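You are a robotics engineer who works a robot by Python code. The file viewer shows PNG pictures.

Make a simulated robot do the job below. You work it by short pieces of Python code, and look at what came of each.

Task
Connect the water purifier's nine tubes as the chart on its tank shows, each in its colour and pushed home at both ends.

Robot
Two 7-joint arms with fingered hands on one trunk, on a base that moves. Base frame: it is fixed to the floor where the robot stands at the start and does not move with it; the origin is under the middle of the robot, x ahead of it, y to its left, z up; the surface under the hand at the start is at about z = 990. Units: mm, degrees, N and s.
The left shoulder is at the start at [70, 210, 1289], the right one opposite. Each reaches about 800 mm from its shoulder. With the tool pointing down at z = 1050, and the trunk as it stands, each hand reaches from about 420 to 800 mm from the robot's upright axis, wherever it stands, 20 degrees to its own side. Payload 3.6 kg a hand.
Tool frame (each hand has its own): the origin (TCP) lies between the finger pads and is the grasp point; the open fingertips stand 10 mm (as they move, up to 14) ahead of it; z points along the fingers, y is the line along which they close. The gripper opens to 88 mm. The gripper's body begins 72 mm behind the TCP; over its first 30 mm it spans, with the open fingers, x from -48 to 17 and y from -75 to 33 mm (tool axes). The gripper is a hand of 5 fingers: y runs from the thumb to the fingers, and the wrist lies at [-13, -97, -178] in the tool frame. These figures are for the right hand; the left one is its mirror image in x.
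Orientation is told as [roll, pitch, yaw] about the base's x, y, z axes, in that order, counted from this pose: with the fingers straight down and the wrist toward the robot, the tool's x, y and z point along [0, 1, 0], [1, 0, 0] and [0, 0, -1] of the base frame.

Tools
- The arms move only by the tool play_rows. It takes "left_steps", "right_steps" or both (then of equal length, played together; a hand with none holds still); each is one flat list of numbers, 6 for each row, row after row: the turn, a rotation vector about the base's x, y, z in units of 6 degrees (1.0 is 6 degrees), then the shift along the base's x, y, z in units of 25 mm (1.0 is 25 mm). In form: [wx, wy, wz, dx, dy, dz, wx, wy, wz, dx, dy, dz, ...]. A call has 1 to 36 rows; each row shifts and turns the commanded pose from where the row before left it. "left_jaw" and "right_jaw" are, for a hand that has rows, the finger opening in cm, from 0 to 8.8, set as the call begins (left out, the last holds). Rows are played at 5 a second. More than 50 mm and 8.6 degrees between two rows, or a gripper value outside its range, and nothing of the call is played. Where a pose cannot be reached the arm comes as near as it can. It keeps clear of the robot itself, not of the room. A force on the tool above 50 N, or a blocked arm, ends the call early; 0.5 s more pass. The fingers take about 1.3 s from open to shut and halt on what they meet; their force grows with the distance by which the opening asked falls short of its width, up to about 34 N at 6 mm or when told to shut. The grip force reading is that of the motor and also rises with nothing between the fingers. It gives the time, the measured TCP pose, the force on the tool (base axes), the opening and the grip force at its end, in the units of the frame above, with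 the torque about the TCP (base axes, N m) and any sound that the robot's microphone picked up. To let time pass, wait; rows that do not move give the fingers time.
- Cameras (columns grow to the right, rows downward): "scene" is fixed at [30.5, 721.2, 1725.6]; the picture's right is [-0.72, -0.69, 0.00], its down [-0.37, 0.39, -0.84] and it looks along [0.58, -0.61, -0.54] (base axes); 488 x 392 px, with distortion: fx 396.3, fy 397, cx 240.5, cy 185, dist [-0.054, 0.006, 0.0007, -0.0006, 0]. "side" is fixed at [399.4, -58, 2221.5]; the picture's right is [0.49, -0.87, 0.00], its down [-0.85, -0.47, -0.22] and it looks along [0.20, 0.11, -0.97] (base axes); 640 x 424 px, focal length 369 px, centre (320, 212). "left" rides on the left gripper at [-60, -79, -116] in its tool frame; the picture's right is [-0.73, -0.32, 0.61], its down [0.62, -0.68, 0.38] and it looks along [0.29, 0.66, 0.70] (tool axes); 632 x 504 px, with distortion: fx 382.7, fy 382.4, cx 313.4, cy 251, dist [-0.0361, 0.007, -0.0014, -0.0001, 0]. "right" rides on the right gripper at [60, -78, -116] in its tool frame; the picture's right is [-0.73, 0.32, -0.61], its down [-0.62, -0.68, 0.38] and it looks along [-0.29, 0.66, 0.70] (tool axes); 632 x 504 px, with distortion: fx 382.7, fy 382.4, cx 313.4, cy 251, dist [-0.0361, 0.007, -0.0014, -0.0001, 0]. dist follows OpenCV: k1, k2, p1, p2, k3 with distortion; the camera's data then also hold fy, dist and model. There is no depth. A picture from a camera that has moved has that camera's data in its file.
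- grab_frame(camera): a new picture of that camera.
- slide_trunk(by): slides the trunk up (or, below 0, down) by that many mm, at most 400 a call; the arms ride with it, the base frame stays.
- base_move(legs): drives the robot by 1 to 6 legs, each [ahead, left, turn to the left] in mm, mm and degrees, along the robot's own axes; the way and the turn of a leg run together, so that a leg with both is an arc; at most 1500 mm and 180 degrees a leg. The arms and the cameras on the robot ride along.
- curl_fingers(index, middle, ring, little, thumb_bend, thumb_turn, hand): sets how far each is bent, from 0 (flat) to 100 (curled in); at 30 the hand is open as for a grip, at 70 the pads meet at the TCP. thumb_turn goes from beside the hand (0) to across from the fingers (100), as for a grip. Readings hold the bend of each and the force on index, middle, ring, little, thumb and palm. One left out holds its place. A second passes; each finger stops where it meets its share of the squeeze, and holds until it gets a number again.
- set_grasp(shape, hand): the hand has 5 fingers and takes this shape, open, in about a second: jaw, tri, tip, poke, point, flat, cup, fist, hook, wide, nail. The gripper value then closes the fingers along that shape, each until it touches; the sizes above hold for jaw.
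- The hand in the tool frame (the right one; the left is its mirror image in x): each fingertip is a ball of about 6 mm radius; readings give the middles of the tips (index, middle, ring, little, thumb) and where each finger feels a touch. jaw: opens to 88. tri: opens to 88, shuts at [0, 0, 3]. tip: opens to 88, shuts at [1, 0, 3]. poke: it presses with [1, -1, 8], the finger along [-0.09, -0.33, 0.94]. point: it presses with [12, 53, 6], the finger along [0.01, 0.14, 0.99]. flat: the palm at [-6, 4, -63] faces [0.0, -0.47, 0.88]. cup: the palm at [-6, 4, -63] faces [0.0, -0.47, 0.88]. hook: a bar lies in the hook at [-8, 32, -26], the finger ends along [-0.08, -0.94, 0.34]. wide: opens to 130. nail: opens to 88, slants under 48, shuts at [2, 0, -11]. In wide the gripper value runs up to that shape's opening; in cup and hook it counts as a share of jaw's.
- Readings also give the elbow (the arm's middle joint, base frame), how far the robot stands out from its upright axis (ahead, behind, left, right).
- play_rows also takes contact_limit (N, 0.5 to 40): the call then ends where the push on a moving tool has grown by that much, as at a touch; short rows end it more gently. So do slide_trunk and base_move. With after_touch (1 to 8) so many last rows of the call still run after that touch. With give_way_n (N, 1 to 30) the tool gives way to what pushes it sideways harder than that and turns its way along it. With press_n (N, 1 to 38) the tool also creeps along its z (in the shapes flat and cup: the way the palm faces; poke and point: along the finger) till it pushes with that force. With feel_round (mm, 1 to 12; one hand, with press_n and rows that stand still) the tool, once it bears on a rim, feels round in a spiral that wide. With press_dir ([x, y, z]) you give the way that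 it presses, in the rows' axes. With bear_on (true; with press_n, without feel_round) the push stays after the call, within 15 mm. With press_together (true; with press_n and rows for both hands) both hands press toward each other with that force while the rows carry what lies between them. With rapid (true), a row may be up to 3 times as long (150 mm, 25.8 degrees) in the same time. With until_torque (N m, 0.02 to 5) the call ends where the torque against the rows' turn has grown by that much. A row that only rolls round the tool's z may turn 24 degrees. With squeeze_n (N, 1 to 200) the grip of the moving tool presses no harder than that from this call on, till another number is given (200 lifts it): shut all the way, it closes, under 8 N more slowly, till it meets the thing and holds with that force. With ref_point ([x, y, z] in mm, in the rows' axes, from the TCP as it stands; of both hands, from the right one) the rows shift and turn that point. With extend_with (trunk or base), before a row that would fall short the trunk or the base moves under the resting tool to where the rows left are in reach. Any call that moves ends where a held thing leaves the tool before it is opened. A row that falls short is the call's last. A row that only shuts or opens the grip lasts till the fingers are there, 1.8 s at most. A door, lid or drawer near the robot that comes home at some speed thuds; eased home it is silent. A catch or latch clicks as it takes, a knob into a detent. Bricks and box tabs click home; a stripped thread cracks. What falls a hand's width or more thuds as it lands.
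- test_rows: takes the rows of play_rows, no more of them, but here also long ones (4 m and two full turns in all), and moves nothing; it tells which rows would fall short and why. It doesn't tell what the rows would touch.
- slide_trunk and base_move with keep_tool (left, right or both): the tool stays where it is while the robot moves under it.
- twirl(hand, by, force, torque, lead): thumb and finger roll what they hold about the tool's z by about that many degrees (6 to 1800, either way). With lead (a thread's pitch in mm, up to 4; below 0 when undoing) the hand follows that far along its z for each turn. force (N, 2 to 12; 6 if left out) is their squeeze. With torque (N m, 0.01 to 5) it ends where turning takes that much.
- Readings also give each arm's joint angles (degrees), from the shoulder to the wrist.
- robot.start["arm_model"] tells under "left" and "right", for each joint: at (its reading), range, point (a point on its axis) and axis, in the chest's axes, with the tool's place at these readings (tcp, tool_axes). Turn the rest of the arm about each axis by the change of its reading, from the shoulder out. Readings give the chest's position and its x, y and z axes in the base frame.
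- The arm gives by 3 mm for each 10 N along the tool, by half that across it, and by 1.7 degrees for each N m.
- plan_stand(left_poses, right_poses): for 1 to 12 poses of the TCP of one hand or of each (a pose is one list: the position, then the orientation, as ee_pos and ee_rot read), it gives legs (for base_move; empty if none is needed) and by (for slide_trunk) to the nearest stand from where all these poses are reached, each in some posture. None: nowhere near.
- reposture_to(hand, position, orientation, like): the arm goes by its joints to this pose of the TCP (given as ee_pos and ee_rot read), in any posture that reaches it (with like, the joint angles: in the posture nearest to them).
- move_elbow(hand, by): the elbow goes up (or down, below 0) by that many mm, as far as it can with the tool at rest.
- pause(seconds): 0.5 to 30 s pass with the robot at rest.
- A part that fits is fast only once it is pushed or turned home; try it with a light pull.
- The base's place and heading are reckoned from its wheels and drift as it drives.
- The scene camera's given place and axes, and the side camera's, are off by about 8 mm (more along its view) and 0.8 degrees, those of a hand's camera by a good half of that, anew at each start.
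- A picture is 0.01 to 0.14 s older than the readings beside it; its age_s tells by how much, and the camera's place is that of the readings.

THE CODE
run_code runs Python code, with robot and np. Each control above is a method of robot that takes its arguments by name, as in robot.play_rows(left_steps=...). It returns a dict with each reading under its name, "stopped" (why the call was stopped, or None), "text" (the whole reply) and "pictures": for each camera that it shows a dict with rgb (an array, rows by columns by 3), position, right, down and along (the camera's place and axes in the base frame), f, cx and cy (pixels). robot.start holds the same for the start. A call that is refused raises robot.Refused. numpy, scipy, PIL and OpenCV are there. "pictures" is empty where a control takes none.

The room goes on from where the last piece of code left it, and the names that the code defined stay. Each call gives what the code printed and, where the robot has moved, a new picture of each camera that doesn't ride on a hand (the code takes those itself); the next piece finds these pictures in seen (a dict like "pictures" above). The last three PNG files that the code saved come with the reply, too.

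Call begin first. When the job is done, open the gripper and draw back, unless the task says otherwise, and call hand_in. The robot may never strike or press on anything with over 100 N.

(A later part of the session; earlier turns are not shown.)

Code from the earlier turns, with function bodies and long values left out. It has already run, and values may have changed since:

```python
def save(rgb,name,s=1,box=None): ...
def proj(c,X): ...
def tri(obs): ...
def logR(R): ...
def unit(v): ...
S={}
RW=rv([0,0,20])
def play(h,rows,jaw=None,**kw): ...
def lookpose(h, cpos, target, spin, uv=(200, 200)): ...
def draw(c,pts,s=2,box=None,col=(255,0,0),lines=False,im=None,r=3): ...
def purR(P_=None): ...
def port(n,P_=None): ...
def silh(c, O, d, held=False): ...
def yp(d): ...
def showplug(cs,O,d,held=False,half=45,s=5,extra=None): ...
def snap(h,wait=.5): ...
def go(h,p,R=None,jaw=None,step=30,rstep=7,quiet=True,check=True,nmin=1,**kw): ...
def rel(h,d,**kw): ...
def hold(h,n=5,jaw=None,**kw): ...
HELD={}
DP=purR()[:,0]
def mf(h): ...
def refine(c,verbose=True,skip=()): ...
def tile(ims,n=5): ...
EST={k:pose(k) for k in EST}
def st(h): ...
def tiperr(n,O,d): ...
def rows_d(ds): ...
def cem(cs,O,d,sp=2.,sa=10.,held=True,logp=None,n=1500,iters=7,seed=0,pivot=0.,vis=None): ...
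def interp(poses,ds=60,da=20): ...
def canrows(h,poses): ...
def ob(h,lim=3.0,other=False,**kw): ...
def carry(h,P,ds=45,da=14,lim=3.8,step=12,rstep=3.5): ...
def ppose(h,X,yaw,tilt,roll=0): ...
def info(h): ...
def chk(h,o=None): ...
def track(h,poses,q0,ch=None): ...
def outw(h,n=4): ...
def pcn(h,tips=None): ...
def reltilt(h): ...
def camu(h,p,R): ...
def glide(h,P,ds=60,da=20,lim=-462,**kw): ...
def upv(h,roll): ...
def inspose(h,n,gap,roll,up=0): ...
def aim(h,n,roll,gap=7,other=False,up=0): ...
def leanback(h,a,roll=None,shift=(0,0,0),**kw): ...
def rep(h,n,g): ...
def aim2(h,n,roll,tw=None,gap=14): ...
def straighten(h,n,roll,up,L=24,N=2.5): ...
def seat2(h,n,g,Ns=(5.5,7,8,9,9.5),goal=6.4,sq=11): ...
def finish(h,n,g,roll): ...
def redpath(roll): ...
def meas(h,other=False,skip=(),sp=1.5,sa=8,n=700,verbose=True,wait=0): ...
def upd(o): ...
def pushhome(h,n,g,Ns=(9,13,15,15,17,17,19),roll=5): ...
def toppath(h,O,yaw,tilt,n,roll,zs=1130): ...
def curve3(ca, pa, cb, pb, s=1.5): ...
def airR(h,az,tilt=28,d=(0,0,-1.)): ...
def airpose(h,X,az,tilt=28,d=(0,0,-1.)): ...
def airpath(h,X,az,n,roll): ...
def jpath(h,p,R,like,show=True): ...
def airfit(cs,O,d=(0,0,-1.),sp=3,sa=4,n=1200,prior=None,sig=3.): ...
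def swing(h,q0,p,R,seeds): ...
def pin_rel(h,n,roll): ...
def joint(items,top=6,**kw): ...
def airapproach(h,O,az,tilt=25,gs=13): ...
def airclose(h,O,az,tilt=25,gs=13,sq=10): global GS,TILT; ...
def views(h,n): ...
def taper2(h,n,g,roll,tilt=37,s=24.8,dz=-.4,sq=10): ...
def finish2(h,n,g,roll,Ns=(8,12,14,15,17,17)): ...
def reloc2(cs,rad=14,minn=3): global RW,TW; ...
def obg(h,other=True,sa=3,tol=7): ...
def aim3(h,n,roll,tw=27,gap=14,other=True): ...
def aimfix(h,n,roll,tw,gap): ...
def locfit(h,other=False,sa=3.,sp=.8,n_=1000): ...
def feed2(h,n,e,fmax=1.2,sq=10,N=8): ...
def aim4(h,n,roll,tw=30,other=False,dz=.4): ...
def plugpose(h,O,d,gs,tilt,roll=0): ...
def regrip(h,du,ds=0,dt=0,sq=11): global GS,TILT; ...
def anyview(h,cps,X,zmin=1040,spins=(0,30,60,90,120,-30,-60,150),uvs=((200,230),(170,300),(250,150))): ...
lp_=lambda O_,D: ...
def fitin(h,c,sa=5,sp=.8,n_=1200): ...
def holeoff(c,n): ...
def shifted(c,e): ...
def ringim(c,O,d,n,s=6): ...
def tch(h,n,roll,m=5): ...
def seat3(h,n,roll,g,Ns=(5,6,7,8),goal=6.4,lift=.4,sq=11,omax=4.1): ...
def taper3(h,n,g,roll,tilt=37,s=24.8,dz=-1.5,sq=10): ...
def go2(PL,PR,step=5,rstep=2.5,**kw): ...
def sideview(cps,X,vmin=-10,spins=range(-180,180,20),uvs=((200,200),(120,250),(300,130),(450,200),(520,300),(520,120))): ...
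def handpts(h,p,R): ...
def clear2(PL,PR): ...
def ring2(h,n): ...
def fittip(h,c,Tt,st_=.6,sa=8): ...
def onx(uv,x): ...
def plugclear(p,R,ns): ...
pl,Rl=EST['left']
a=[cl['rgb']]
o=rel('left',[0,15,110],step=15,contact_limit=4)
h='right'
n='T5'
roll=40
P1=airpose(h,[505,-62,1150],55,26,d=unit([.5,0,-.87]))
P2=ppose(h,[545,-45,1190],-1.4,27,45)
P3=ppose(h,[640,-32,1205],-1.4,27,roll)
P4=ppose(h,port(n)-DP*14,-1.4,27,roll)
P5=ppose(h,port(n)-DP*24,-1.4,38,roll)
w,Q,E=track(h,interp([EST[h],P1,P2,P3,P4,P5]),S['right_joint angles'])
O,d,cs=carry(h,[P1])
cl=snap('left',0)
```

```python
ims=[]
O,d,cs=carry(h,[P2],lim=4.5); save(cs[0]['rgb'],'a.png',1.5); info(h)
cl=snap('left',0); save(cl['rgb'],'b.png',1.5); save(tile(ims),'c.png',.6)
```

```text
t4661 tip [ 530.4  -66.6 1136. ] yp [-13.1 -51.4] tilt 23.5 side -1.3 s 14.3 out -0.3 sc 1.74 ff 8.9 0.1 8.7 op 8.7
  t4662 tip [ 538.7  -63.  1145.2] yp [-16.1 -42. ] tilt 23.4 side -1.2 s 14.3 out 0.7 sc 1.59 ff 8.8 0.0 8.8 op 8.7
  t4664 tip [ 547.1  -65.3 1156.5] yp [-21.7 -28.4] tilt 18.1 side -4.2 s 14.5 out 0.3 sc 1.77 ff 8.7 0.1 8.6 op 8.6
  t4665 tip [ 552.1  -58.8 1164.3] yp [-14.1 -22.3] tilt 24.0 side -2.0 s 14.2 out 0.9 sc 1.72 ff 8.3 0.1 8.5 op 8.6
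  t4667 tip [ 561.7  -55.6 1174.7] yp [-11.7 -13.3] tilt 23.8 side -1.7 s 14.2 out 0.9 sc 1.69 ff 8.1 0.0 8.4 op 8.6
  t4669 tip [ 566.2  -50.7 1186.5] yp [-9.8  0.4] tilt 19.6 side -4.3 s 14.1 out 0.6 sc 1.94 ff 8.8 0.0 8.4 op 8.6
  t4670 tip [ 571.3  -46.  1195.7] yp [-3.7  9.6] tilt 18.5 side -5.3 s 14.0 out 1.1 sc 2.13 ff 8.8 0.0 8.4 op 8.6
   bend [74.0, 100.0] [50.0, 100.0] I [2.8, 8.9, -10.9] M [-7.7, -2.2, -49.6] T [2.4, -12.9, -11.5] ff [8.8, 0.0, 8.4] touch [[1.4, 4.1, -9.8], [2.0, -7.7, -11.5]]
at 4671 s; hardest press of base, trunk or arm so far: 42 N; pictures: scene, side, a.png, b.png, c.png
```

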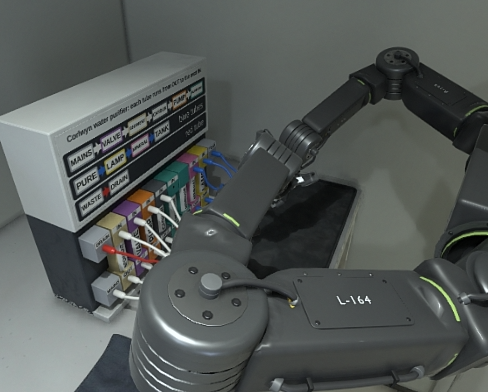

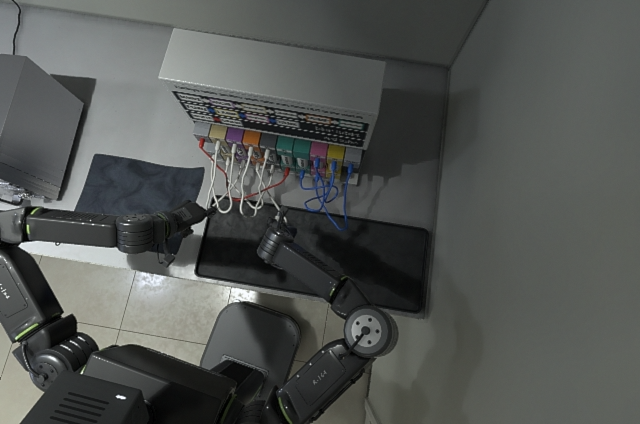

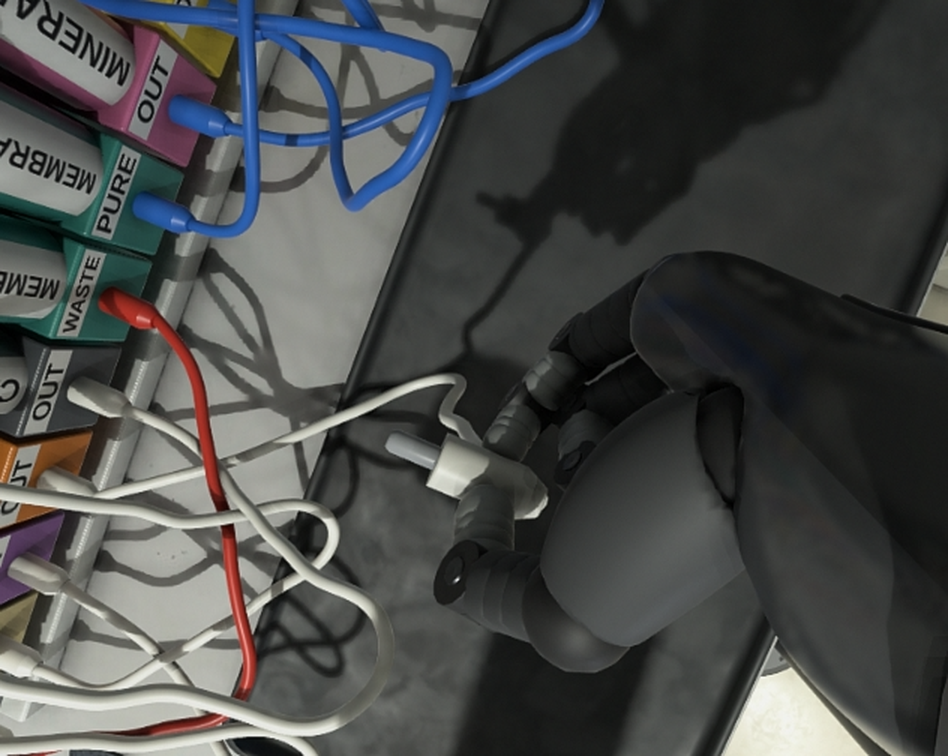

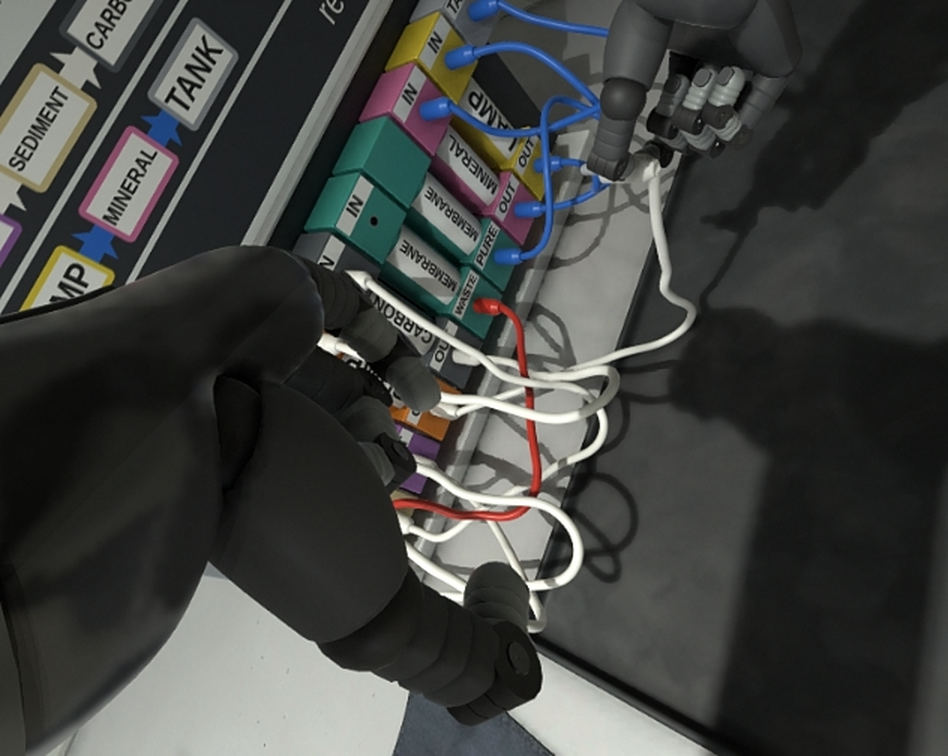

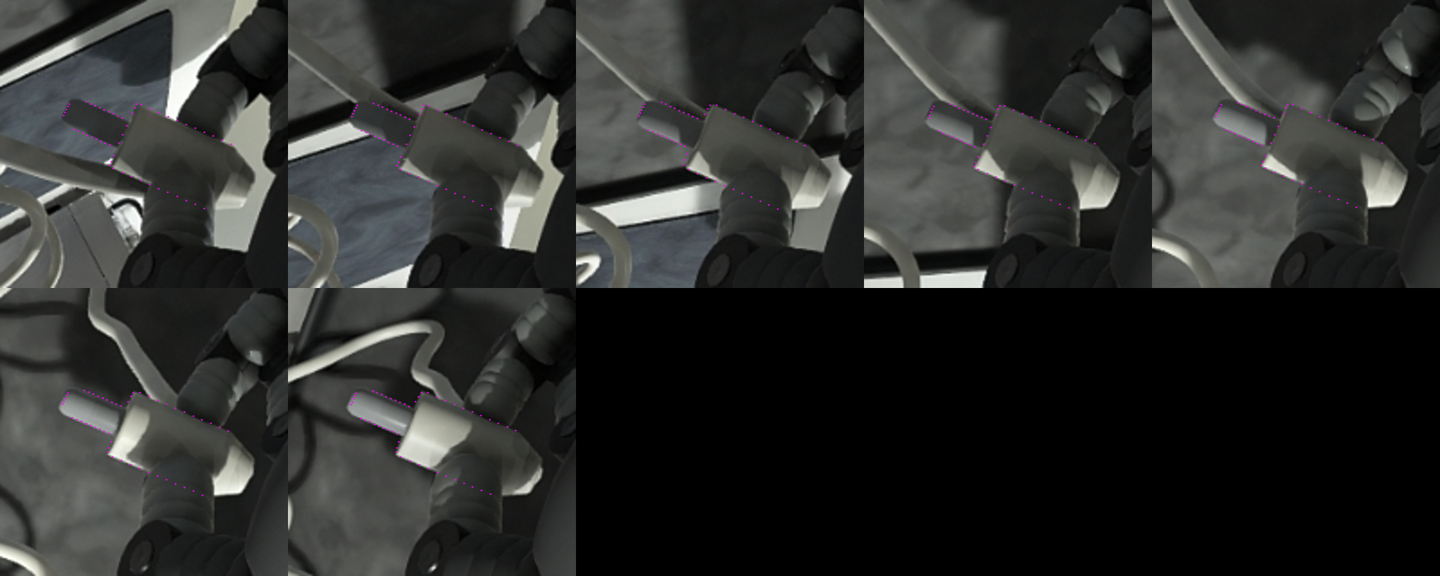

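```python
ims=[]
O,d,cs=carry(h,[P3],lim=4.5); save(cs[0]['rgb'],'a.png',1.5); info(h)
hold('left',2,jaw=3)
X=port(n)-DP*10
cand=[]
for cp in ([660,150,1300],[640,170,1290],[620,150,1300],[640,200,1300],[600,170,1290]):
    for uv in ((200,200),(120,250),(300,130),(450,200),(340,150)):
        for spin in range(-180,180,20):
            p,R=lookpose('left',np.array(cp,float),X,spin,uv=uv); hp,r=handpts('left',p,R)
            if ((hp[:,2]-r<1215)&(hp[:,0]+r>560)).any() or (hp[:,0]+r).max()>725 or (hp[:,2]-r).min()<1080: continue
            cl_=min(clear2((p,R),q)[0] for q in (P3,P4,P5))
            if cl_<25: continue
            cand.append((np.linalg.norm(logR(R@EST['left'][1].T)),cp,uv,spin,cl_,p,R))
cand.sort(key=lambda x:x[0]); print(len(cand)); good=[]
for a_,cp,uv,spin,cl_,p,R in cand[:30]:
    w,Q,E=track('left',interp([EST['left'],(p,R)]),S['left_joint angles'])
    if w[0]>3: good.append((p,R)); print(len(good)-1,round(a_),cp,uv,spin,cl_,np.round(p),w,np.round(E[-1,0]))
```

```text
t4672 tip [ 602.8  -41.9 1200.5] yp [-2.7  8.3] tilt 19.9 side -4.8 s 13.9 out 1.5 sc 2.09 ff 8.8 0.1 8.5 op 8.6
  t4673 tip [ 633.8  -36.5 1204. ] yp [-2.8  9.4] tilt 18.7 side -5.4 s 14.1 out 0.8 sc 2.02 ff 8.8 0.1 8.4 op 8.6
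  t4674 tip [ 666.8  -30.3 1213.2] yp [-3.1 13.5] tilt 15.7 side -7.1 s 14.2 out 1.1 sc 1.77 ff 8.8 0.1 8.3 op 8.6
   bend [74.0, 100.0] [50.0, 100.0] I [2.8, 8.9, -10.9] M [-7.7, -2.2, -49.6] T [2.4, -12.9, -11.5] ff [8.8, 0.1, 8.3] touch [[1.4, 5.2, -9.9], [1.7, -7.8, -11.2]]
9
at 4677 s; hardest press of base, trunk or arm so far: 42 N; pictures: scene, side, a.png
```

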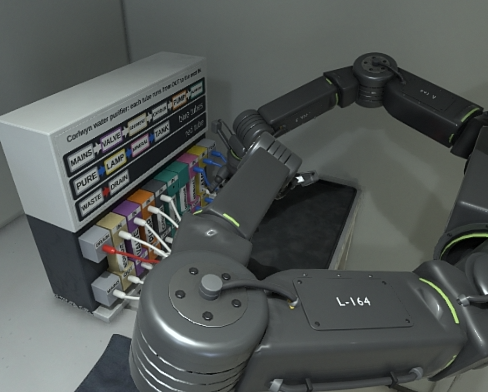

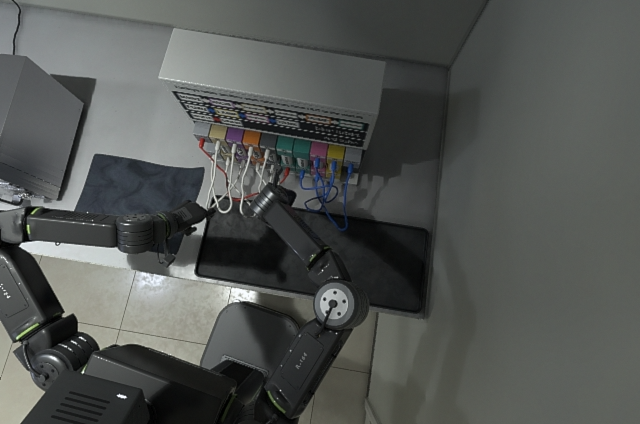

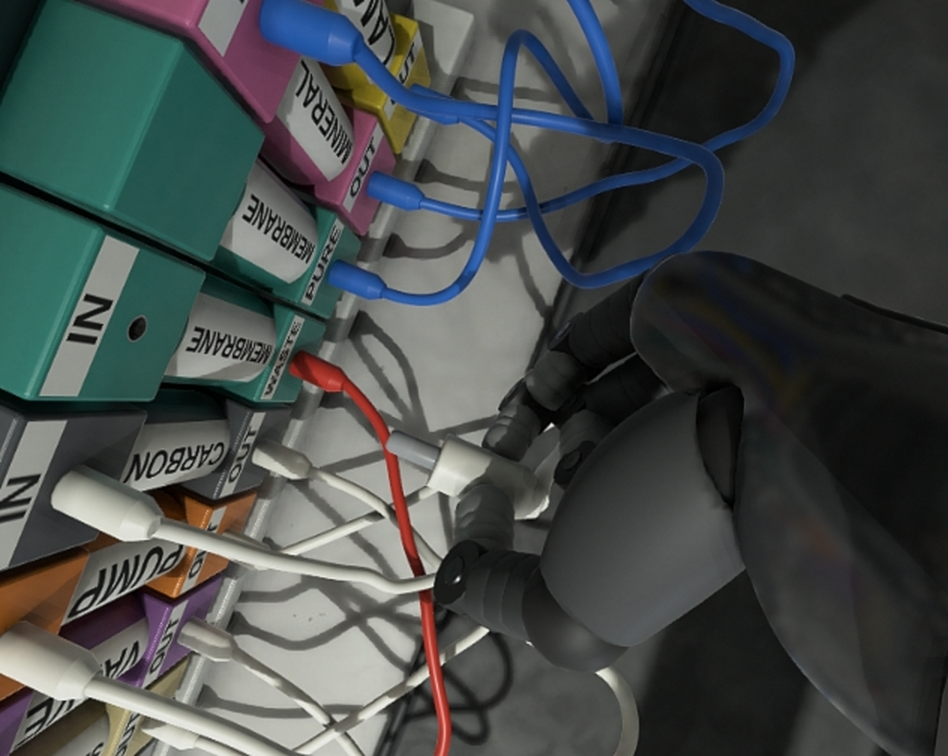

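```python
cand=[]
for cp in ([560,170,1300],[540,150,1300],[580,200,1310],[520,170,1290],[560,220,1300],[600,220,1340],[560,170,1350]):
    for uv in ((200,200),(120,250),(300,130),(450,200),(340,150),(400,120),(200,100)):
        for spin in range(-180,180,20):
            p,R=lookpose('left',np.array(cp,float),X,spin,uv=uv); hp,r=handpts('left',p,R)
            if ((hp[:,2]-r<1210)&(hp[:,0]+r>575)).any() or (hp[:,0]+r).max()>725 or (hp[:,2]-r).min()<1080: continue
            cl_=min(clear2((p,R),q)[0] for q in (P3,P4,P5))
            if cl_<25: continue
            cand.append((np.linalg.norm(logR(R@EST['left'][1].T))+np.linalg.norm(np.array(cp)-X)*.5,cp,uv,spin,cl_,p,R))
cand.sort(key=lambda x:x[0]); print(len(cand)); good=[]
for a_,cp,uv,spin,cl_,p,R in cand[:25]:
    w,Q,E=track('left',interp([EST['left'],(p,R)]),S['left_joint angles'])
    if w[0]>3: good.append((p,R)); print(len(good)-1,round(a_),cp,uv,spin,cl_,np.round(p),w,np.round(E[-1,0]))
```

```text
316
0 166 [540, 150, 1300] (200, 100) -40 108 [ 668.  142. 1218.] [12.96] [ 398.  475. 1413.]
1 168 [560, 170, 1350] (200, 100) -40 119 [ 678.  158. 1254.] [12.96] [ 398.  468. 1451.]
2 168 [540, 150, 1300] (300, 130) -60 73 [ 666.  124. 1219.] [12.96] [ 411.  445. 1449.]
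3 168 [540, 150, 1300] (340, 150) -60 65 [ 657.  115. 1209.] [6.11] [ 415.  437. 1451.]
4 175 [540, 150, 1300] (200, 100) -60 85 [ 682.  141. 1246.] [12.96] [ 403.  465. 1432.]
5 175 [540, 150, 1300] (200, 200) -40 88 [ 674.  113. 1238.] [12.96] [ 395.  479. 1385.]
6 175 [560, 170, 1350] (200, 100) -20 130 [ 656.  156. 1233.] [12.96] [ 393.  479. 1433.]
7 178 [560, 170, 1350] (300, 130) -20 100 [ 635.  129. 1224.] [9.28] [ 402.  469. 1408.]
8 182 [520, 170, 1290] (300, 130) -60 85 [ 649.  140. 1216.] [12.96] [ 396.  474. 1437.]
9 182 [540, 150, 1300] (200, 200) -60 60 [ 680.  107. 1258.] [12.96] [ 402.  469. 1412.]
10 182 [560, 170, 1350] (200, 200) -20 115 [ 670.  129. 1253.] [12.96] [ 393.  482. 1420.]
11 184 [560, 170, 1300] (200, 200) -60 72 [ 695.  113. 1258.] [12.96] [ 403.  463. 1436.]
12 185 [540, 150, 1300] (340, 150) -80 51 [ 670.  118. 1228.] [5.9] [ 416.  413. 1491.]
13 185 [540, 150, 1300] (300, 130) -80 54 [ 678.  124. 1241.] [12.96] [ 413.  426. 1480.]
at 4677 s; hardest press of base, trunk or arm so far: 42 N; pictures: none, as the robot has not moved
```

```python
p,R=good[5]; p=p+[-12,0,6]
o=go('left',p+[-70,0,35],R,step=20,contact_limit=4); print(o['stopped']); o=go('left',p,R,step=12,contact_limit=3); print(o['stopped'],np.round(mf('left'),1))
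h='right'
for k in range(2): O,d,cs=locfit(h,sa=6,sp=1.,n_=1500)
o=go(h,*ppose(h,port(n)-DP*60,-1.4,27,roll),step=8,rstep=2,contact_limit=3); print(o['stopped'])
O,d,cs=locfit(h,sa=6,sp=1.,n_=1500); c=cs[0]; refine(c,True); c2=snap('left',0); refine(c2,True)
u=np.round(proj(c2,O)[0]).astype(int); box2=(u[0]-80,u[1]-60,u[0]+60,u[1]+60)
save(draw(c2,silh(c2,O,d,True)[0],7,box2,(255,0,255),r=1),'b.png'); save(c2['rgb'],'c.png',1.2); save(showplug([c],O,d,True),'a.png'); print(box2)
```

```text
None
None [0.2 0.  0. ]
  loc tilt 15.7 side -8.2 sc 1.83 tip [-84.34  -2.51  23.32]
  loc tilt 15.3 side -8.4 sc 1.82 tip [-84.43  -2.49  23.45]
None
  loc tilt 15.7 side -6.2 sc 1.71 tip [-33.42   0.49   6.97]
refine ['T5'] [ 0.    0.01  0.    0.   -0.    0.  ] res 0.00
refine ['T5'] [ 0.46 -0.04  0.94 -0.01 -0.02  0.  ] res 0.06
(np.int64(375), np.int64(141), np.int64(515), np.int64(261))
at 4689 s; hardest press of base, trunk or arm so far: 42 N; pictures: scene, side, b.png, c.png, a.png
```

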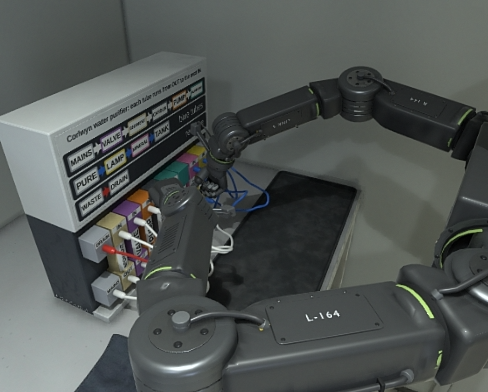

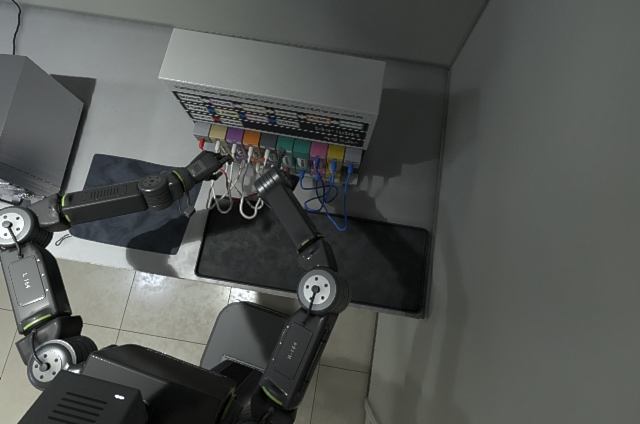

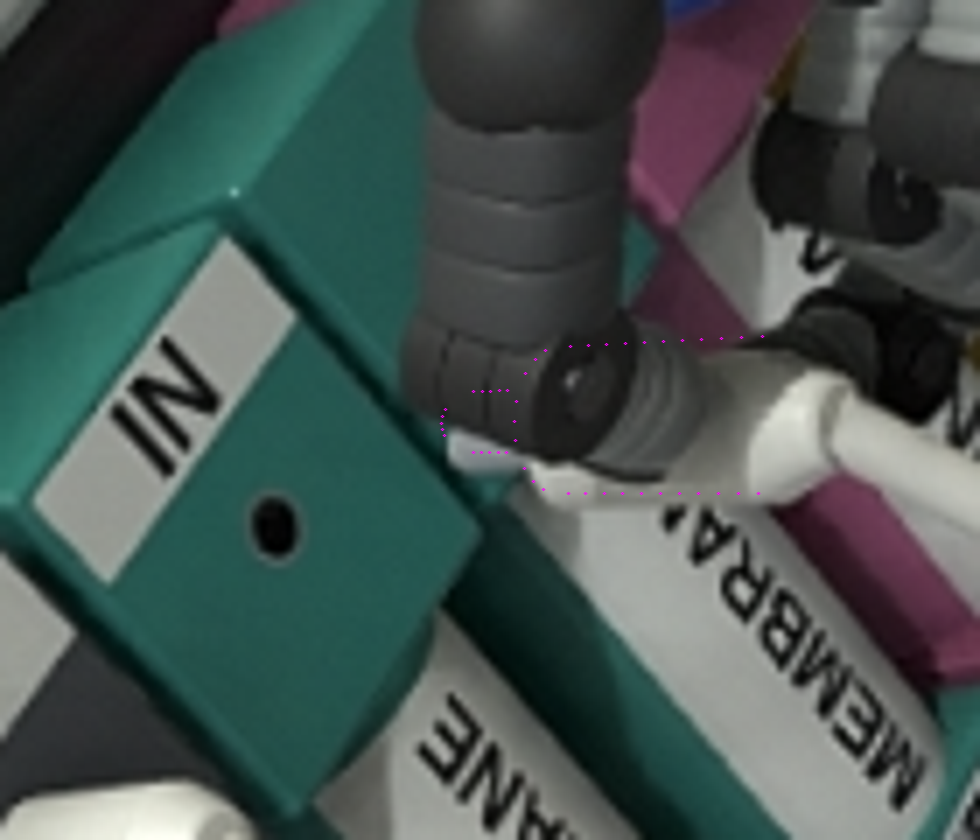

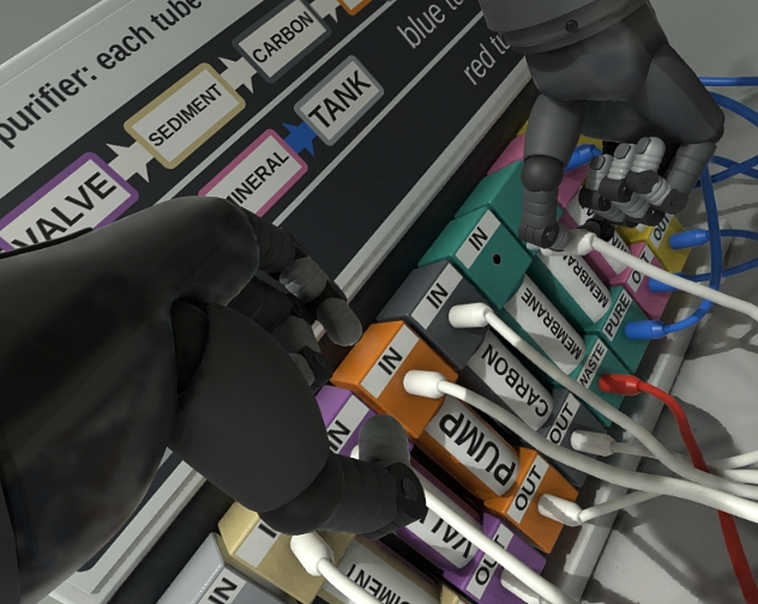

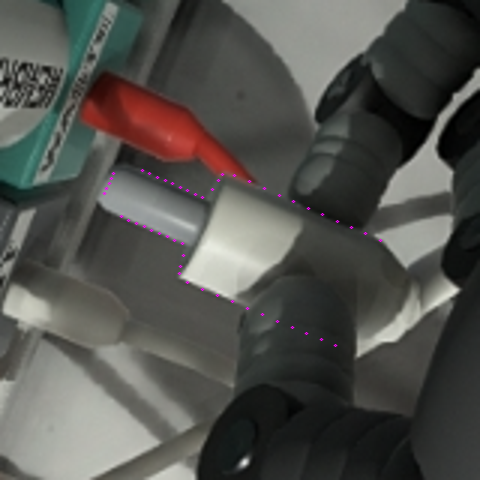

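```python
uvR=proj(c,O+11.8*d)[0]; uvL=np.array([box2[0],box2[1]])+(np.array([453,440])+.5)/7-.5
Tt,res=tri([(c,uvR),(c2,uvL)]); print(np.round(purR().T@(Tt-port(n)),2),res)
O,d=fittip(h,c,Tt)
roll=45; up=max(0,27-reltilt(h)); p,R=inspose(h,n,12,roll,up); print(up,camu(h,p,R),clear2(EST['left'],(p,R)),canrows(h,[(p,R)]))
o=go(h,p,R,step=4,rstep=2,contact_limit=3); print(o['stopped']); hold(h,2)
ring2(h,n)
```

```text
[-33.25   1.12   5.54] [array([-1.6,  0.6]), array([ 0.8, -0.4])]
  tilt 23.2 side -1.1 sc 1.71 tip [-33.33   0.6    5.65] yp [-3.  4.]
3.821362350051494 -33.711804823644776 (101, 1, 14) (True, 'every row is in reach')
None
refine: holes []
refine ['T5'] [ 0.43 -0.08  0.96 -0.01 -0.02  0.  ] res 0.06
[-12.07  -0.48   0.81]
at 4693 s; hardest press of base, trunk or arm so far: 42 N; pictures: scene, side, b.png
```

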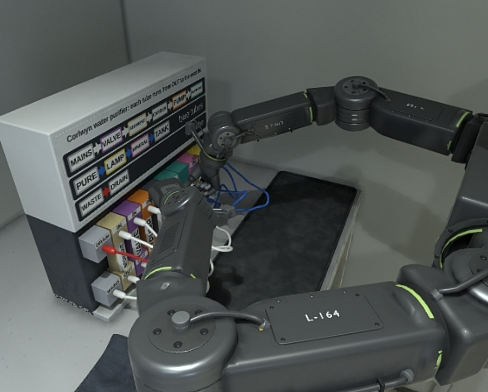

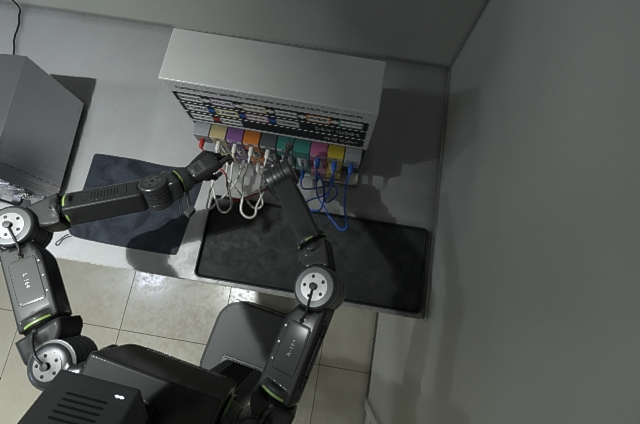

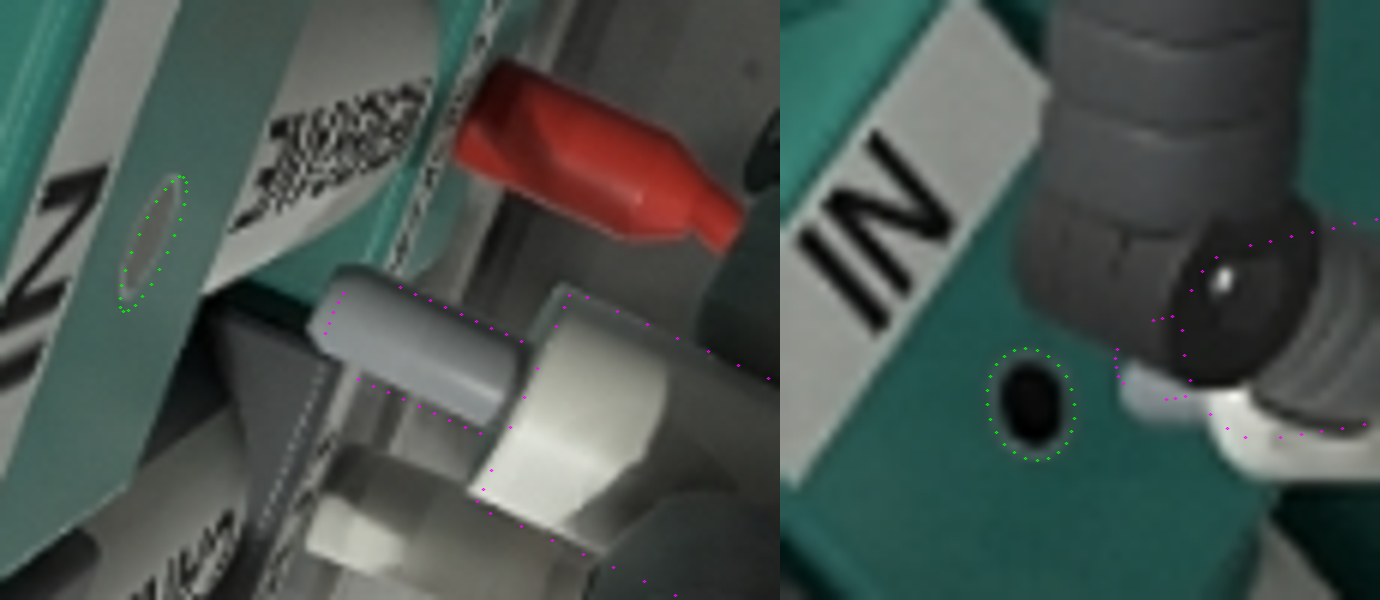

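```python
info(h); print('op',S[h+'_opening'],'out',outw(h)); t,b=tch(h,n,roll)
c=snap(h); refine(c,True); c2=snap('left',0); refine(c2,True)
O=c['tp']+c['tR']@HELD[h][0]; d=c['tR']@HELD[h][1]
u=np.round(proj(c2,O-8*d)[0]).astype(int); box2=(u[0]-50,u[1]-40,u[0]+50,u[1]+40)
u=np.round(proj(c,O-8*d)[0]).astype(int); box1=(u[0]-70,u[1]-50,u[0]+70,u[1]+50)
save(np.clip(draw(c,None,8,box1)*1.3,0,255).astype(np.uint8),'a.png'); save(np.clip(draw(c2,None,10,box2)*1.2,0,255).astype(np.uint8),'b.png'); print(box1,box2)
```

```text
bend [74.0, 100.0] [50.0, 100.0] I [4.2, 9.2, -11.3] M [-7.7, -2.2, -49.6] T [2.1, -12.5, -12.2] ff [7.9, 0.0, 7.6] touch [[3.8, 4.7, -9.1], [2.9, -7.9, -10.9]]
op 8.2 out 3.9519170587635077
   touch [-37.1  -3.6  -2.7] w 13.1 balls [-38.5  -1.7  -2.5] F [-0.5 -0.2 -0.5] op 8.2
refine: holes []
refine ['T5'] [ 0.43 -0.08  0.96 -0.01 -0.02  0.  ] res 0.06
(np.int64(240), np.int64(264), np.int64(380), np.int64(364)) (np.int64(394), np.int64(168), np.int64(494), np.int64(248))
at 4696 s; hardest press of base, trunk or arm so far: 42 N; pictures: scene, side, a.png, b.png
```

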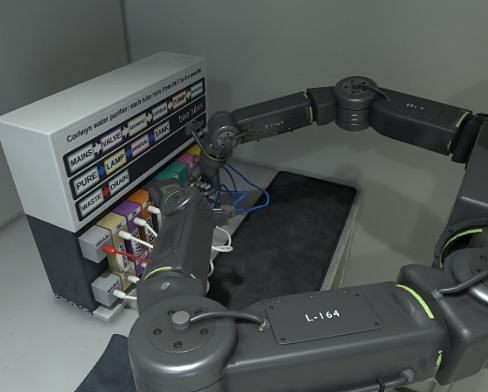

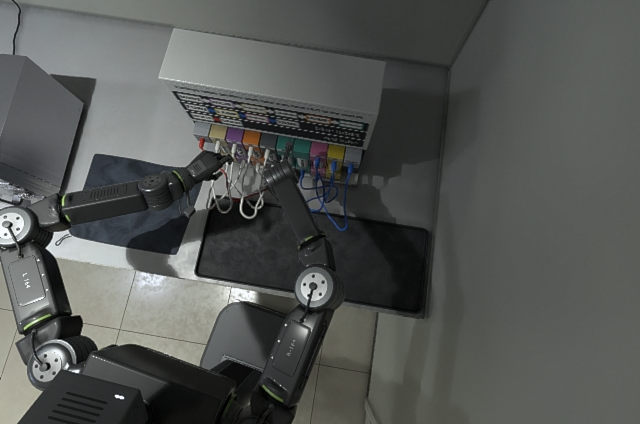

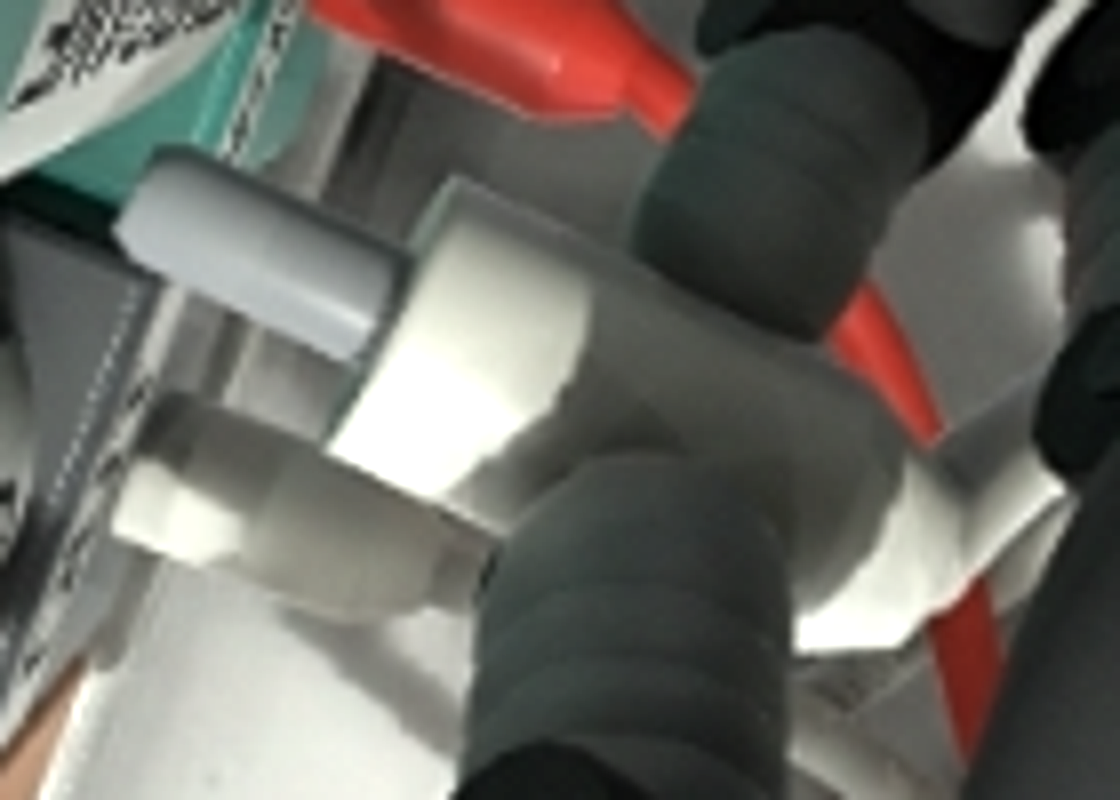

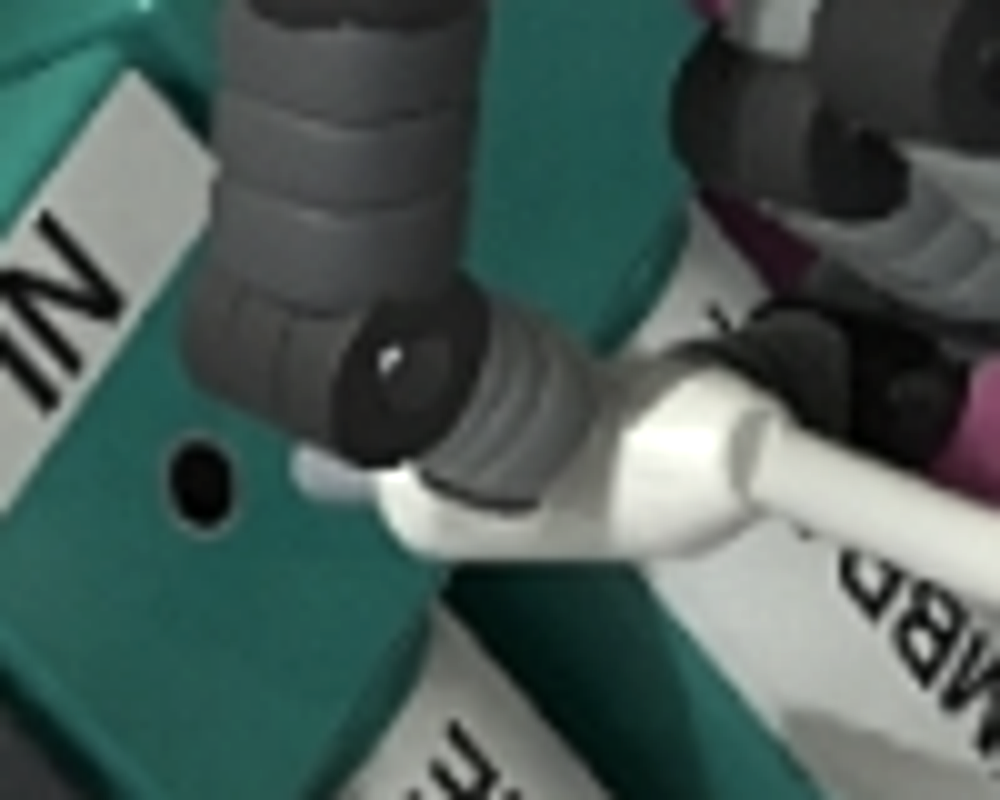

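```python
cv=lambda b,s,uv:np.array(b[:2],float)+(np.array(uv,float)+.5)/s-.5
Tt,r1=tri([(c,cv(box1,8,(142,197))),(c2,cv(box2,10,(312,462)))]); Tl,r2=tri([(c,cv(box1,8,(962,535))),(c2,cv(box2,10,(760,440)))])
print(np.round(purR().T@(Tt-port(n)),2),r1,np.round(purR().T@(Tl-port(n)),2),r2,np.linalg.norm(Tt-Tl))
d0=unit(Tt-Tl); O0=Tt-11.8*d0
lp_=lambda O,D:-.02*(((O+11.8*D-Tt)**2).sum(1)/.5**2+((O-30*D-Tl)**2).sum(1)/1.**2)
O,d,sb=cem([c],O0,d0,.6,3,held=True,logp=lp_,n=1800,pivot=0); HELD[h]=(c['tR'].T@(O-c['tp']),c['tR'].T@d)
print('tilt %.1f side %.1f sc %.2f'%(reltilt(h),np.degrees(np.arcsin(HELD[h][1][1])),sb),'tip',np.round(tiperr(n,O,d),2),'yp',np.round(yp(d)))
U=upv(h,roll); Y=np.cross(U,DP); print('d in U,Y',np.degrees(d@U),np.degrees(d@Y)); pc=EST[h][0]+EST[h][1]@pcn(h)[0]; e=O-pc; print('s',e@d,'axis rel balls U,Y',(e-d*(e@d))@U,(e-d*(e@d))@Y)
save(np.hstack([draw(c,silh(c,O,d)[0],6,box1,(255,0,255),r=1),draw(c2,silh(c2,O,d)[0],7.5,box2,(255,0,255),r=1)]),'a.png')
```

```text
[-10.96  -0.74  -1.14] [array([-0.1,  0. ]), array([ 0., -0.])] [-51.27   1.25  -6.81] [array([-2.2,  0.9]), array([ 1.2, -0.8])] 40.75689090894701
tilt 17.2 side -3.8 sc 1.68 tip [-11.11  -0.81  -0.7 ] yp [-6.  9.]
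d in U,Y 9.5650343515609 2.926396720382922
s 15.032443173358352 axis rel balls U,Y -2.7423939366133268 0.05852641978855647
at 4696 s; hardest press of base, trunk or arm so far: 42 N; pictures: a.png
```

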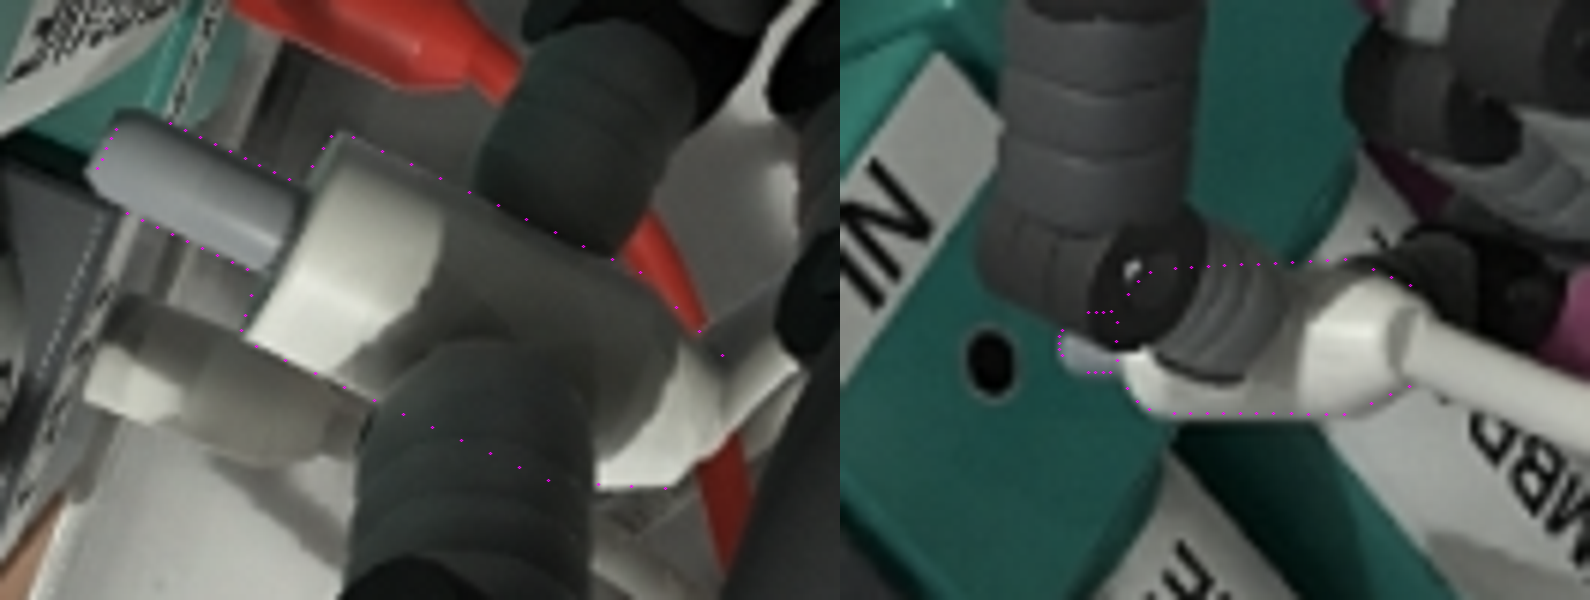

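```python
Rp=purR()
o=play(h,rows_d([Rp@np.array([8.1,.8,1.2])/8]*8)+[[0]*6]*2,contact_limit=2); print(o['stopped'],np.round(mf(h),1)); info(h)
ring2(h,n); print(camu(h,*EST[h]))
```

```text
None [-0.   0.  -0.2]
   bend [74.0, 100.0] [50.0, 100.0] I [4.2, 9.2, -11.3] M [-7.7, -2.2, -49.6] T [2.1, -12.5, -12.2] ff [8.0, 0.0, 7.7] touch [[3.4, 5.8, -8.9], [3.1, -7.3, -9.9]]
refine: holes []
refine: holes []
[-3.67 -0.2   1.05]
-26.27943009731044
at 4698 s; hardest press of base, trunk or arm so far: 42 N; pictures: scene, side, b.png
```

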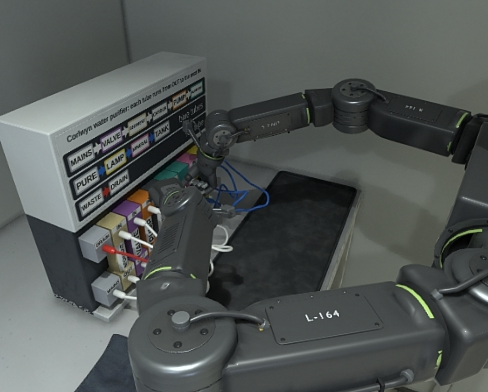

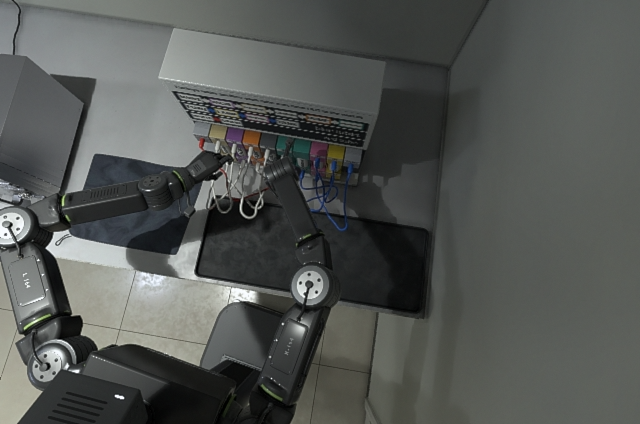

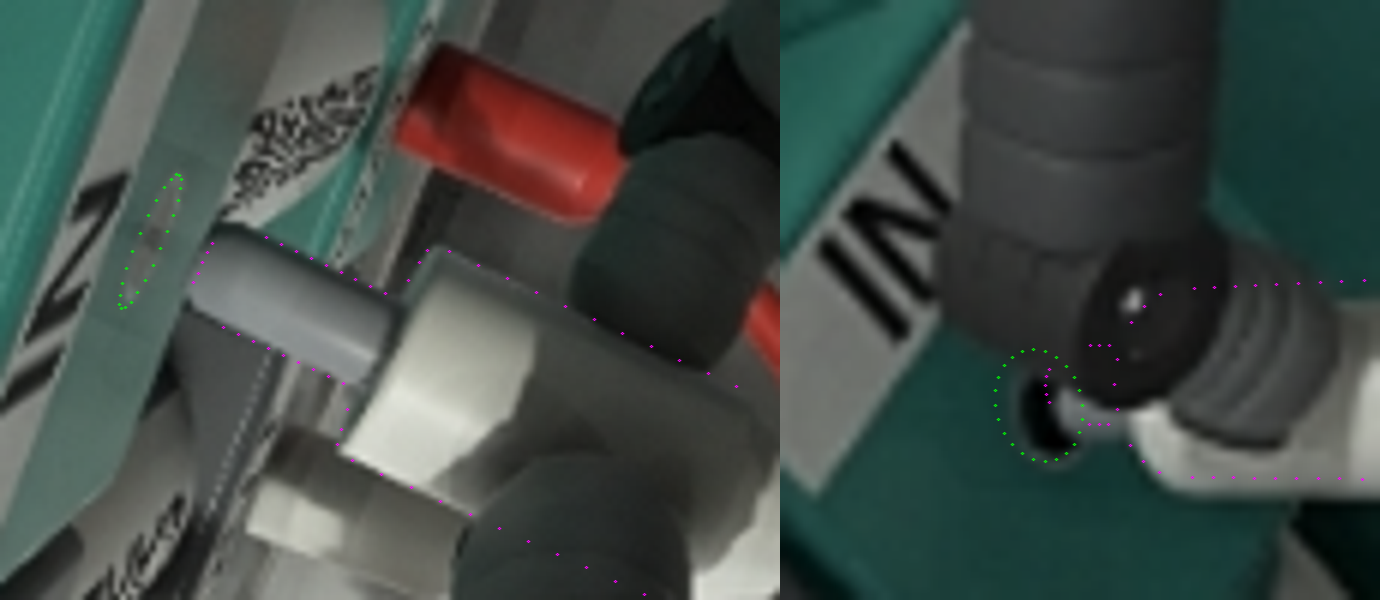

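```python
e=np.array([-3.7,-.2,.7])
adv=feed2(h,n,e); t,b=tch(h,n,roll)
ring2(h,n); print(camu(h,*EST[h])); info(h)
```

```text
adv -2.0 [ 0.4 -0.4 -0.2]
   adv -1.0 [ 0.4 -0.4 -0.2]
   adv 0.0 [0.4 0.1 0.4]
   adv 1.0 [-0.1  0.1  0.2]
   adv 2.0 [-0.7 -0.5 -0.1]
   adv 3.0 [-2.9 -0.3 -0.4]
   touch [-22.7  -4.4  -1.1] w 13.2 balls [-23.7  -1.9  -1.5] F [-3.5 -0.3 -0.5] op 8.1
refine: holes []
refine: holes []
[3.15 0.05 0.65]
-19.516290518075373
   bend [74.0, 100.0] [50.0, 100.0] I [4.7, 10.2, -10.1] M [-7.7, -2.2, -49.6] T [2.1, -12.5, -12.2] ff [8.7, 0.0, 8.4] touch [[2.9, 4.7, -8.7], [3.3, -7.3, -7.9]]
at 4709 s; hardest press of base, trunk or arm so far: 42 N; pictures: scene, side, b.png
```

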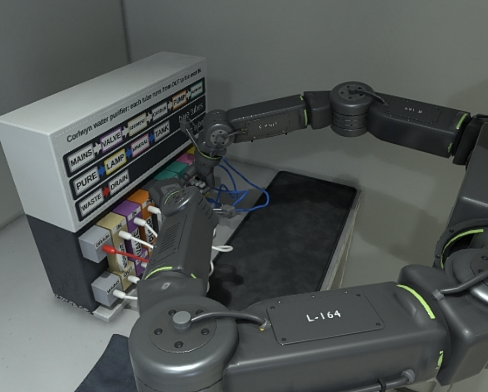

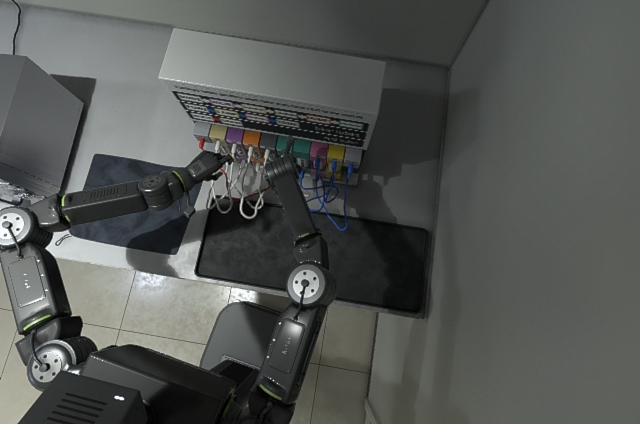

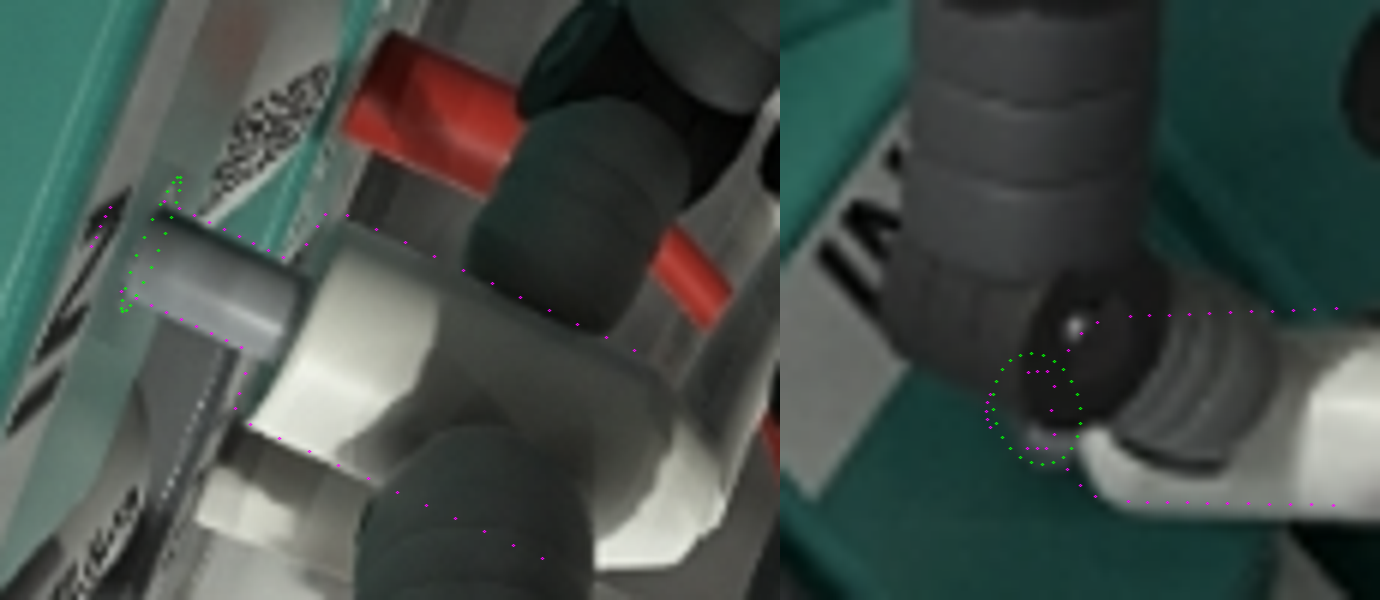

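```python
U=upv(h,roll); Y=np.cross(U,DP)
o=play(h,rows_d([(U*4.4+Y*1.1)/6]*6)+[[0]*6]*3,press_n=2.9,press_dir=[float(x) for x in RW@DP],squeeze_n=10); chk(h,o)
t,b=tch(h,n,roll); g=rep(h,n,8.5)
```

```text
touch [-22.5  -1.3  -0.3] w 12.6 balls [-23.1   1.4   0.1] F [-1.3  0.5  0.7] op 7.3
   gap 8.8 [-1.5  2.5] sc 2.07 s 14.3 ff 8.5 8.6
     pinch [-23.1  -0.9   1.1] F [-1.3  0.5  0.7] dff -0.1 cam -18
at 4713 s; hardest press of base, trunk or arm so far: 42 N; pictures: scene, side
```

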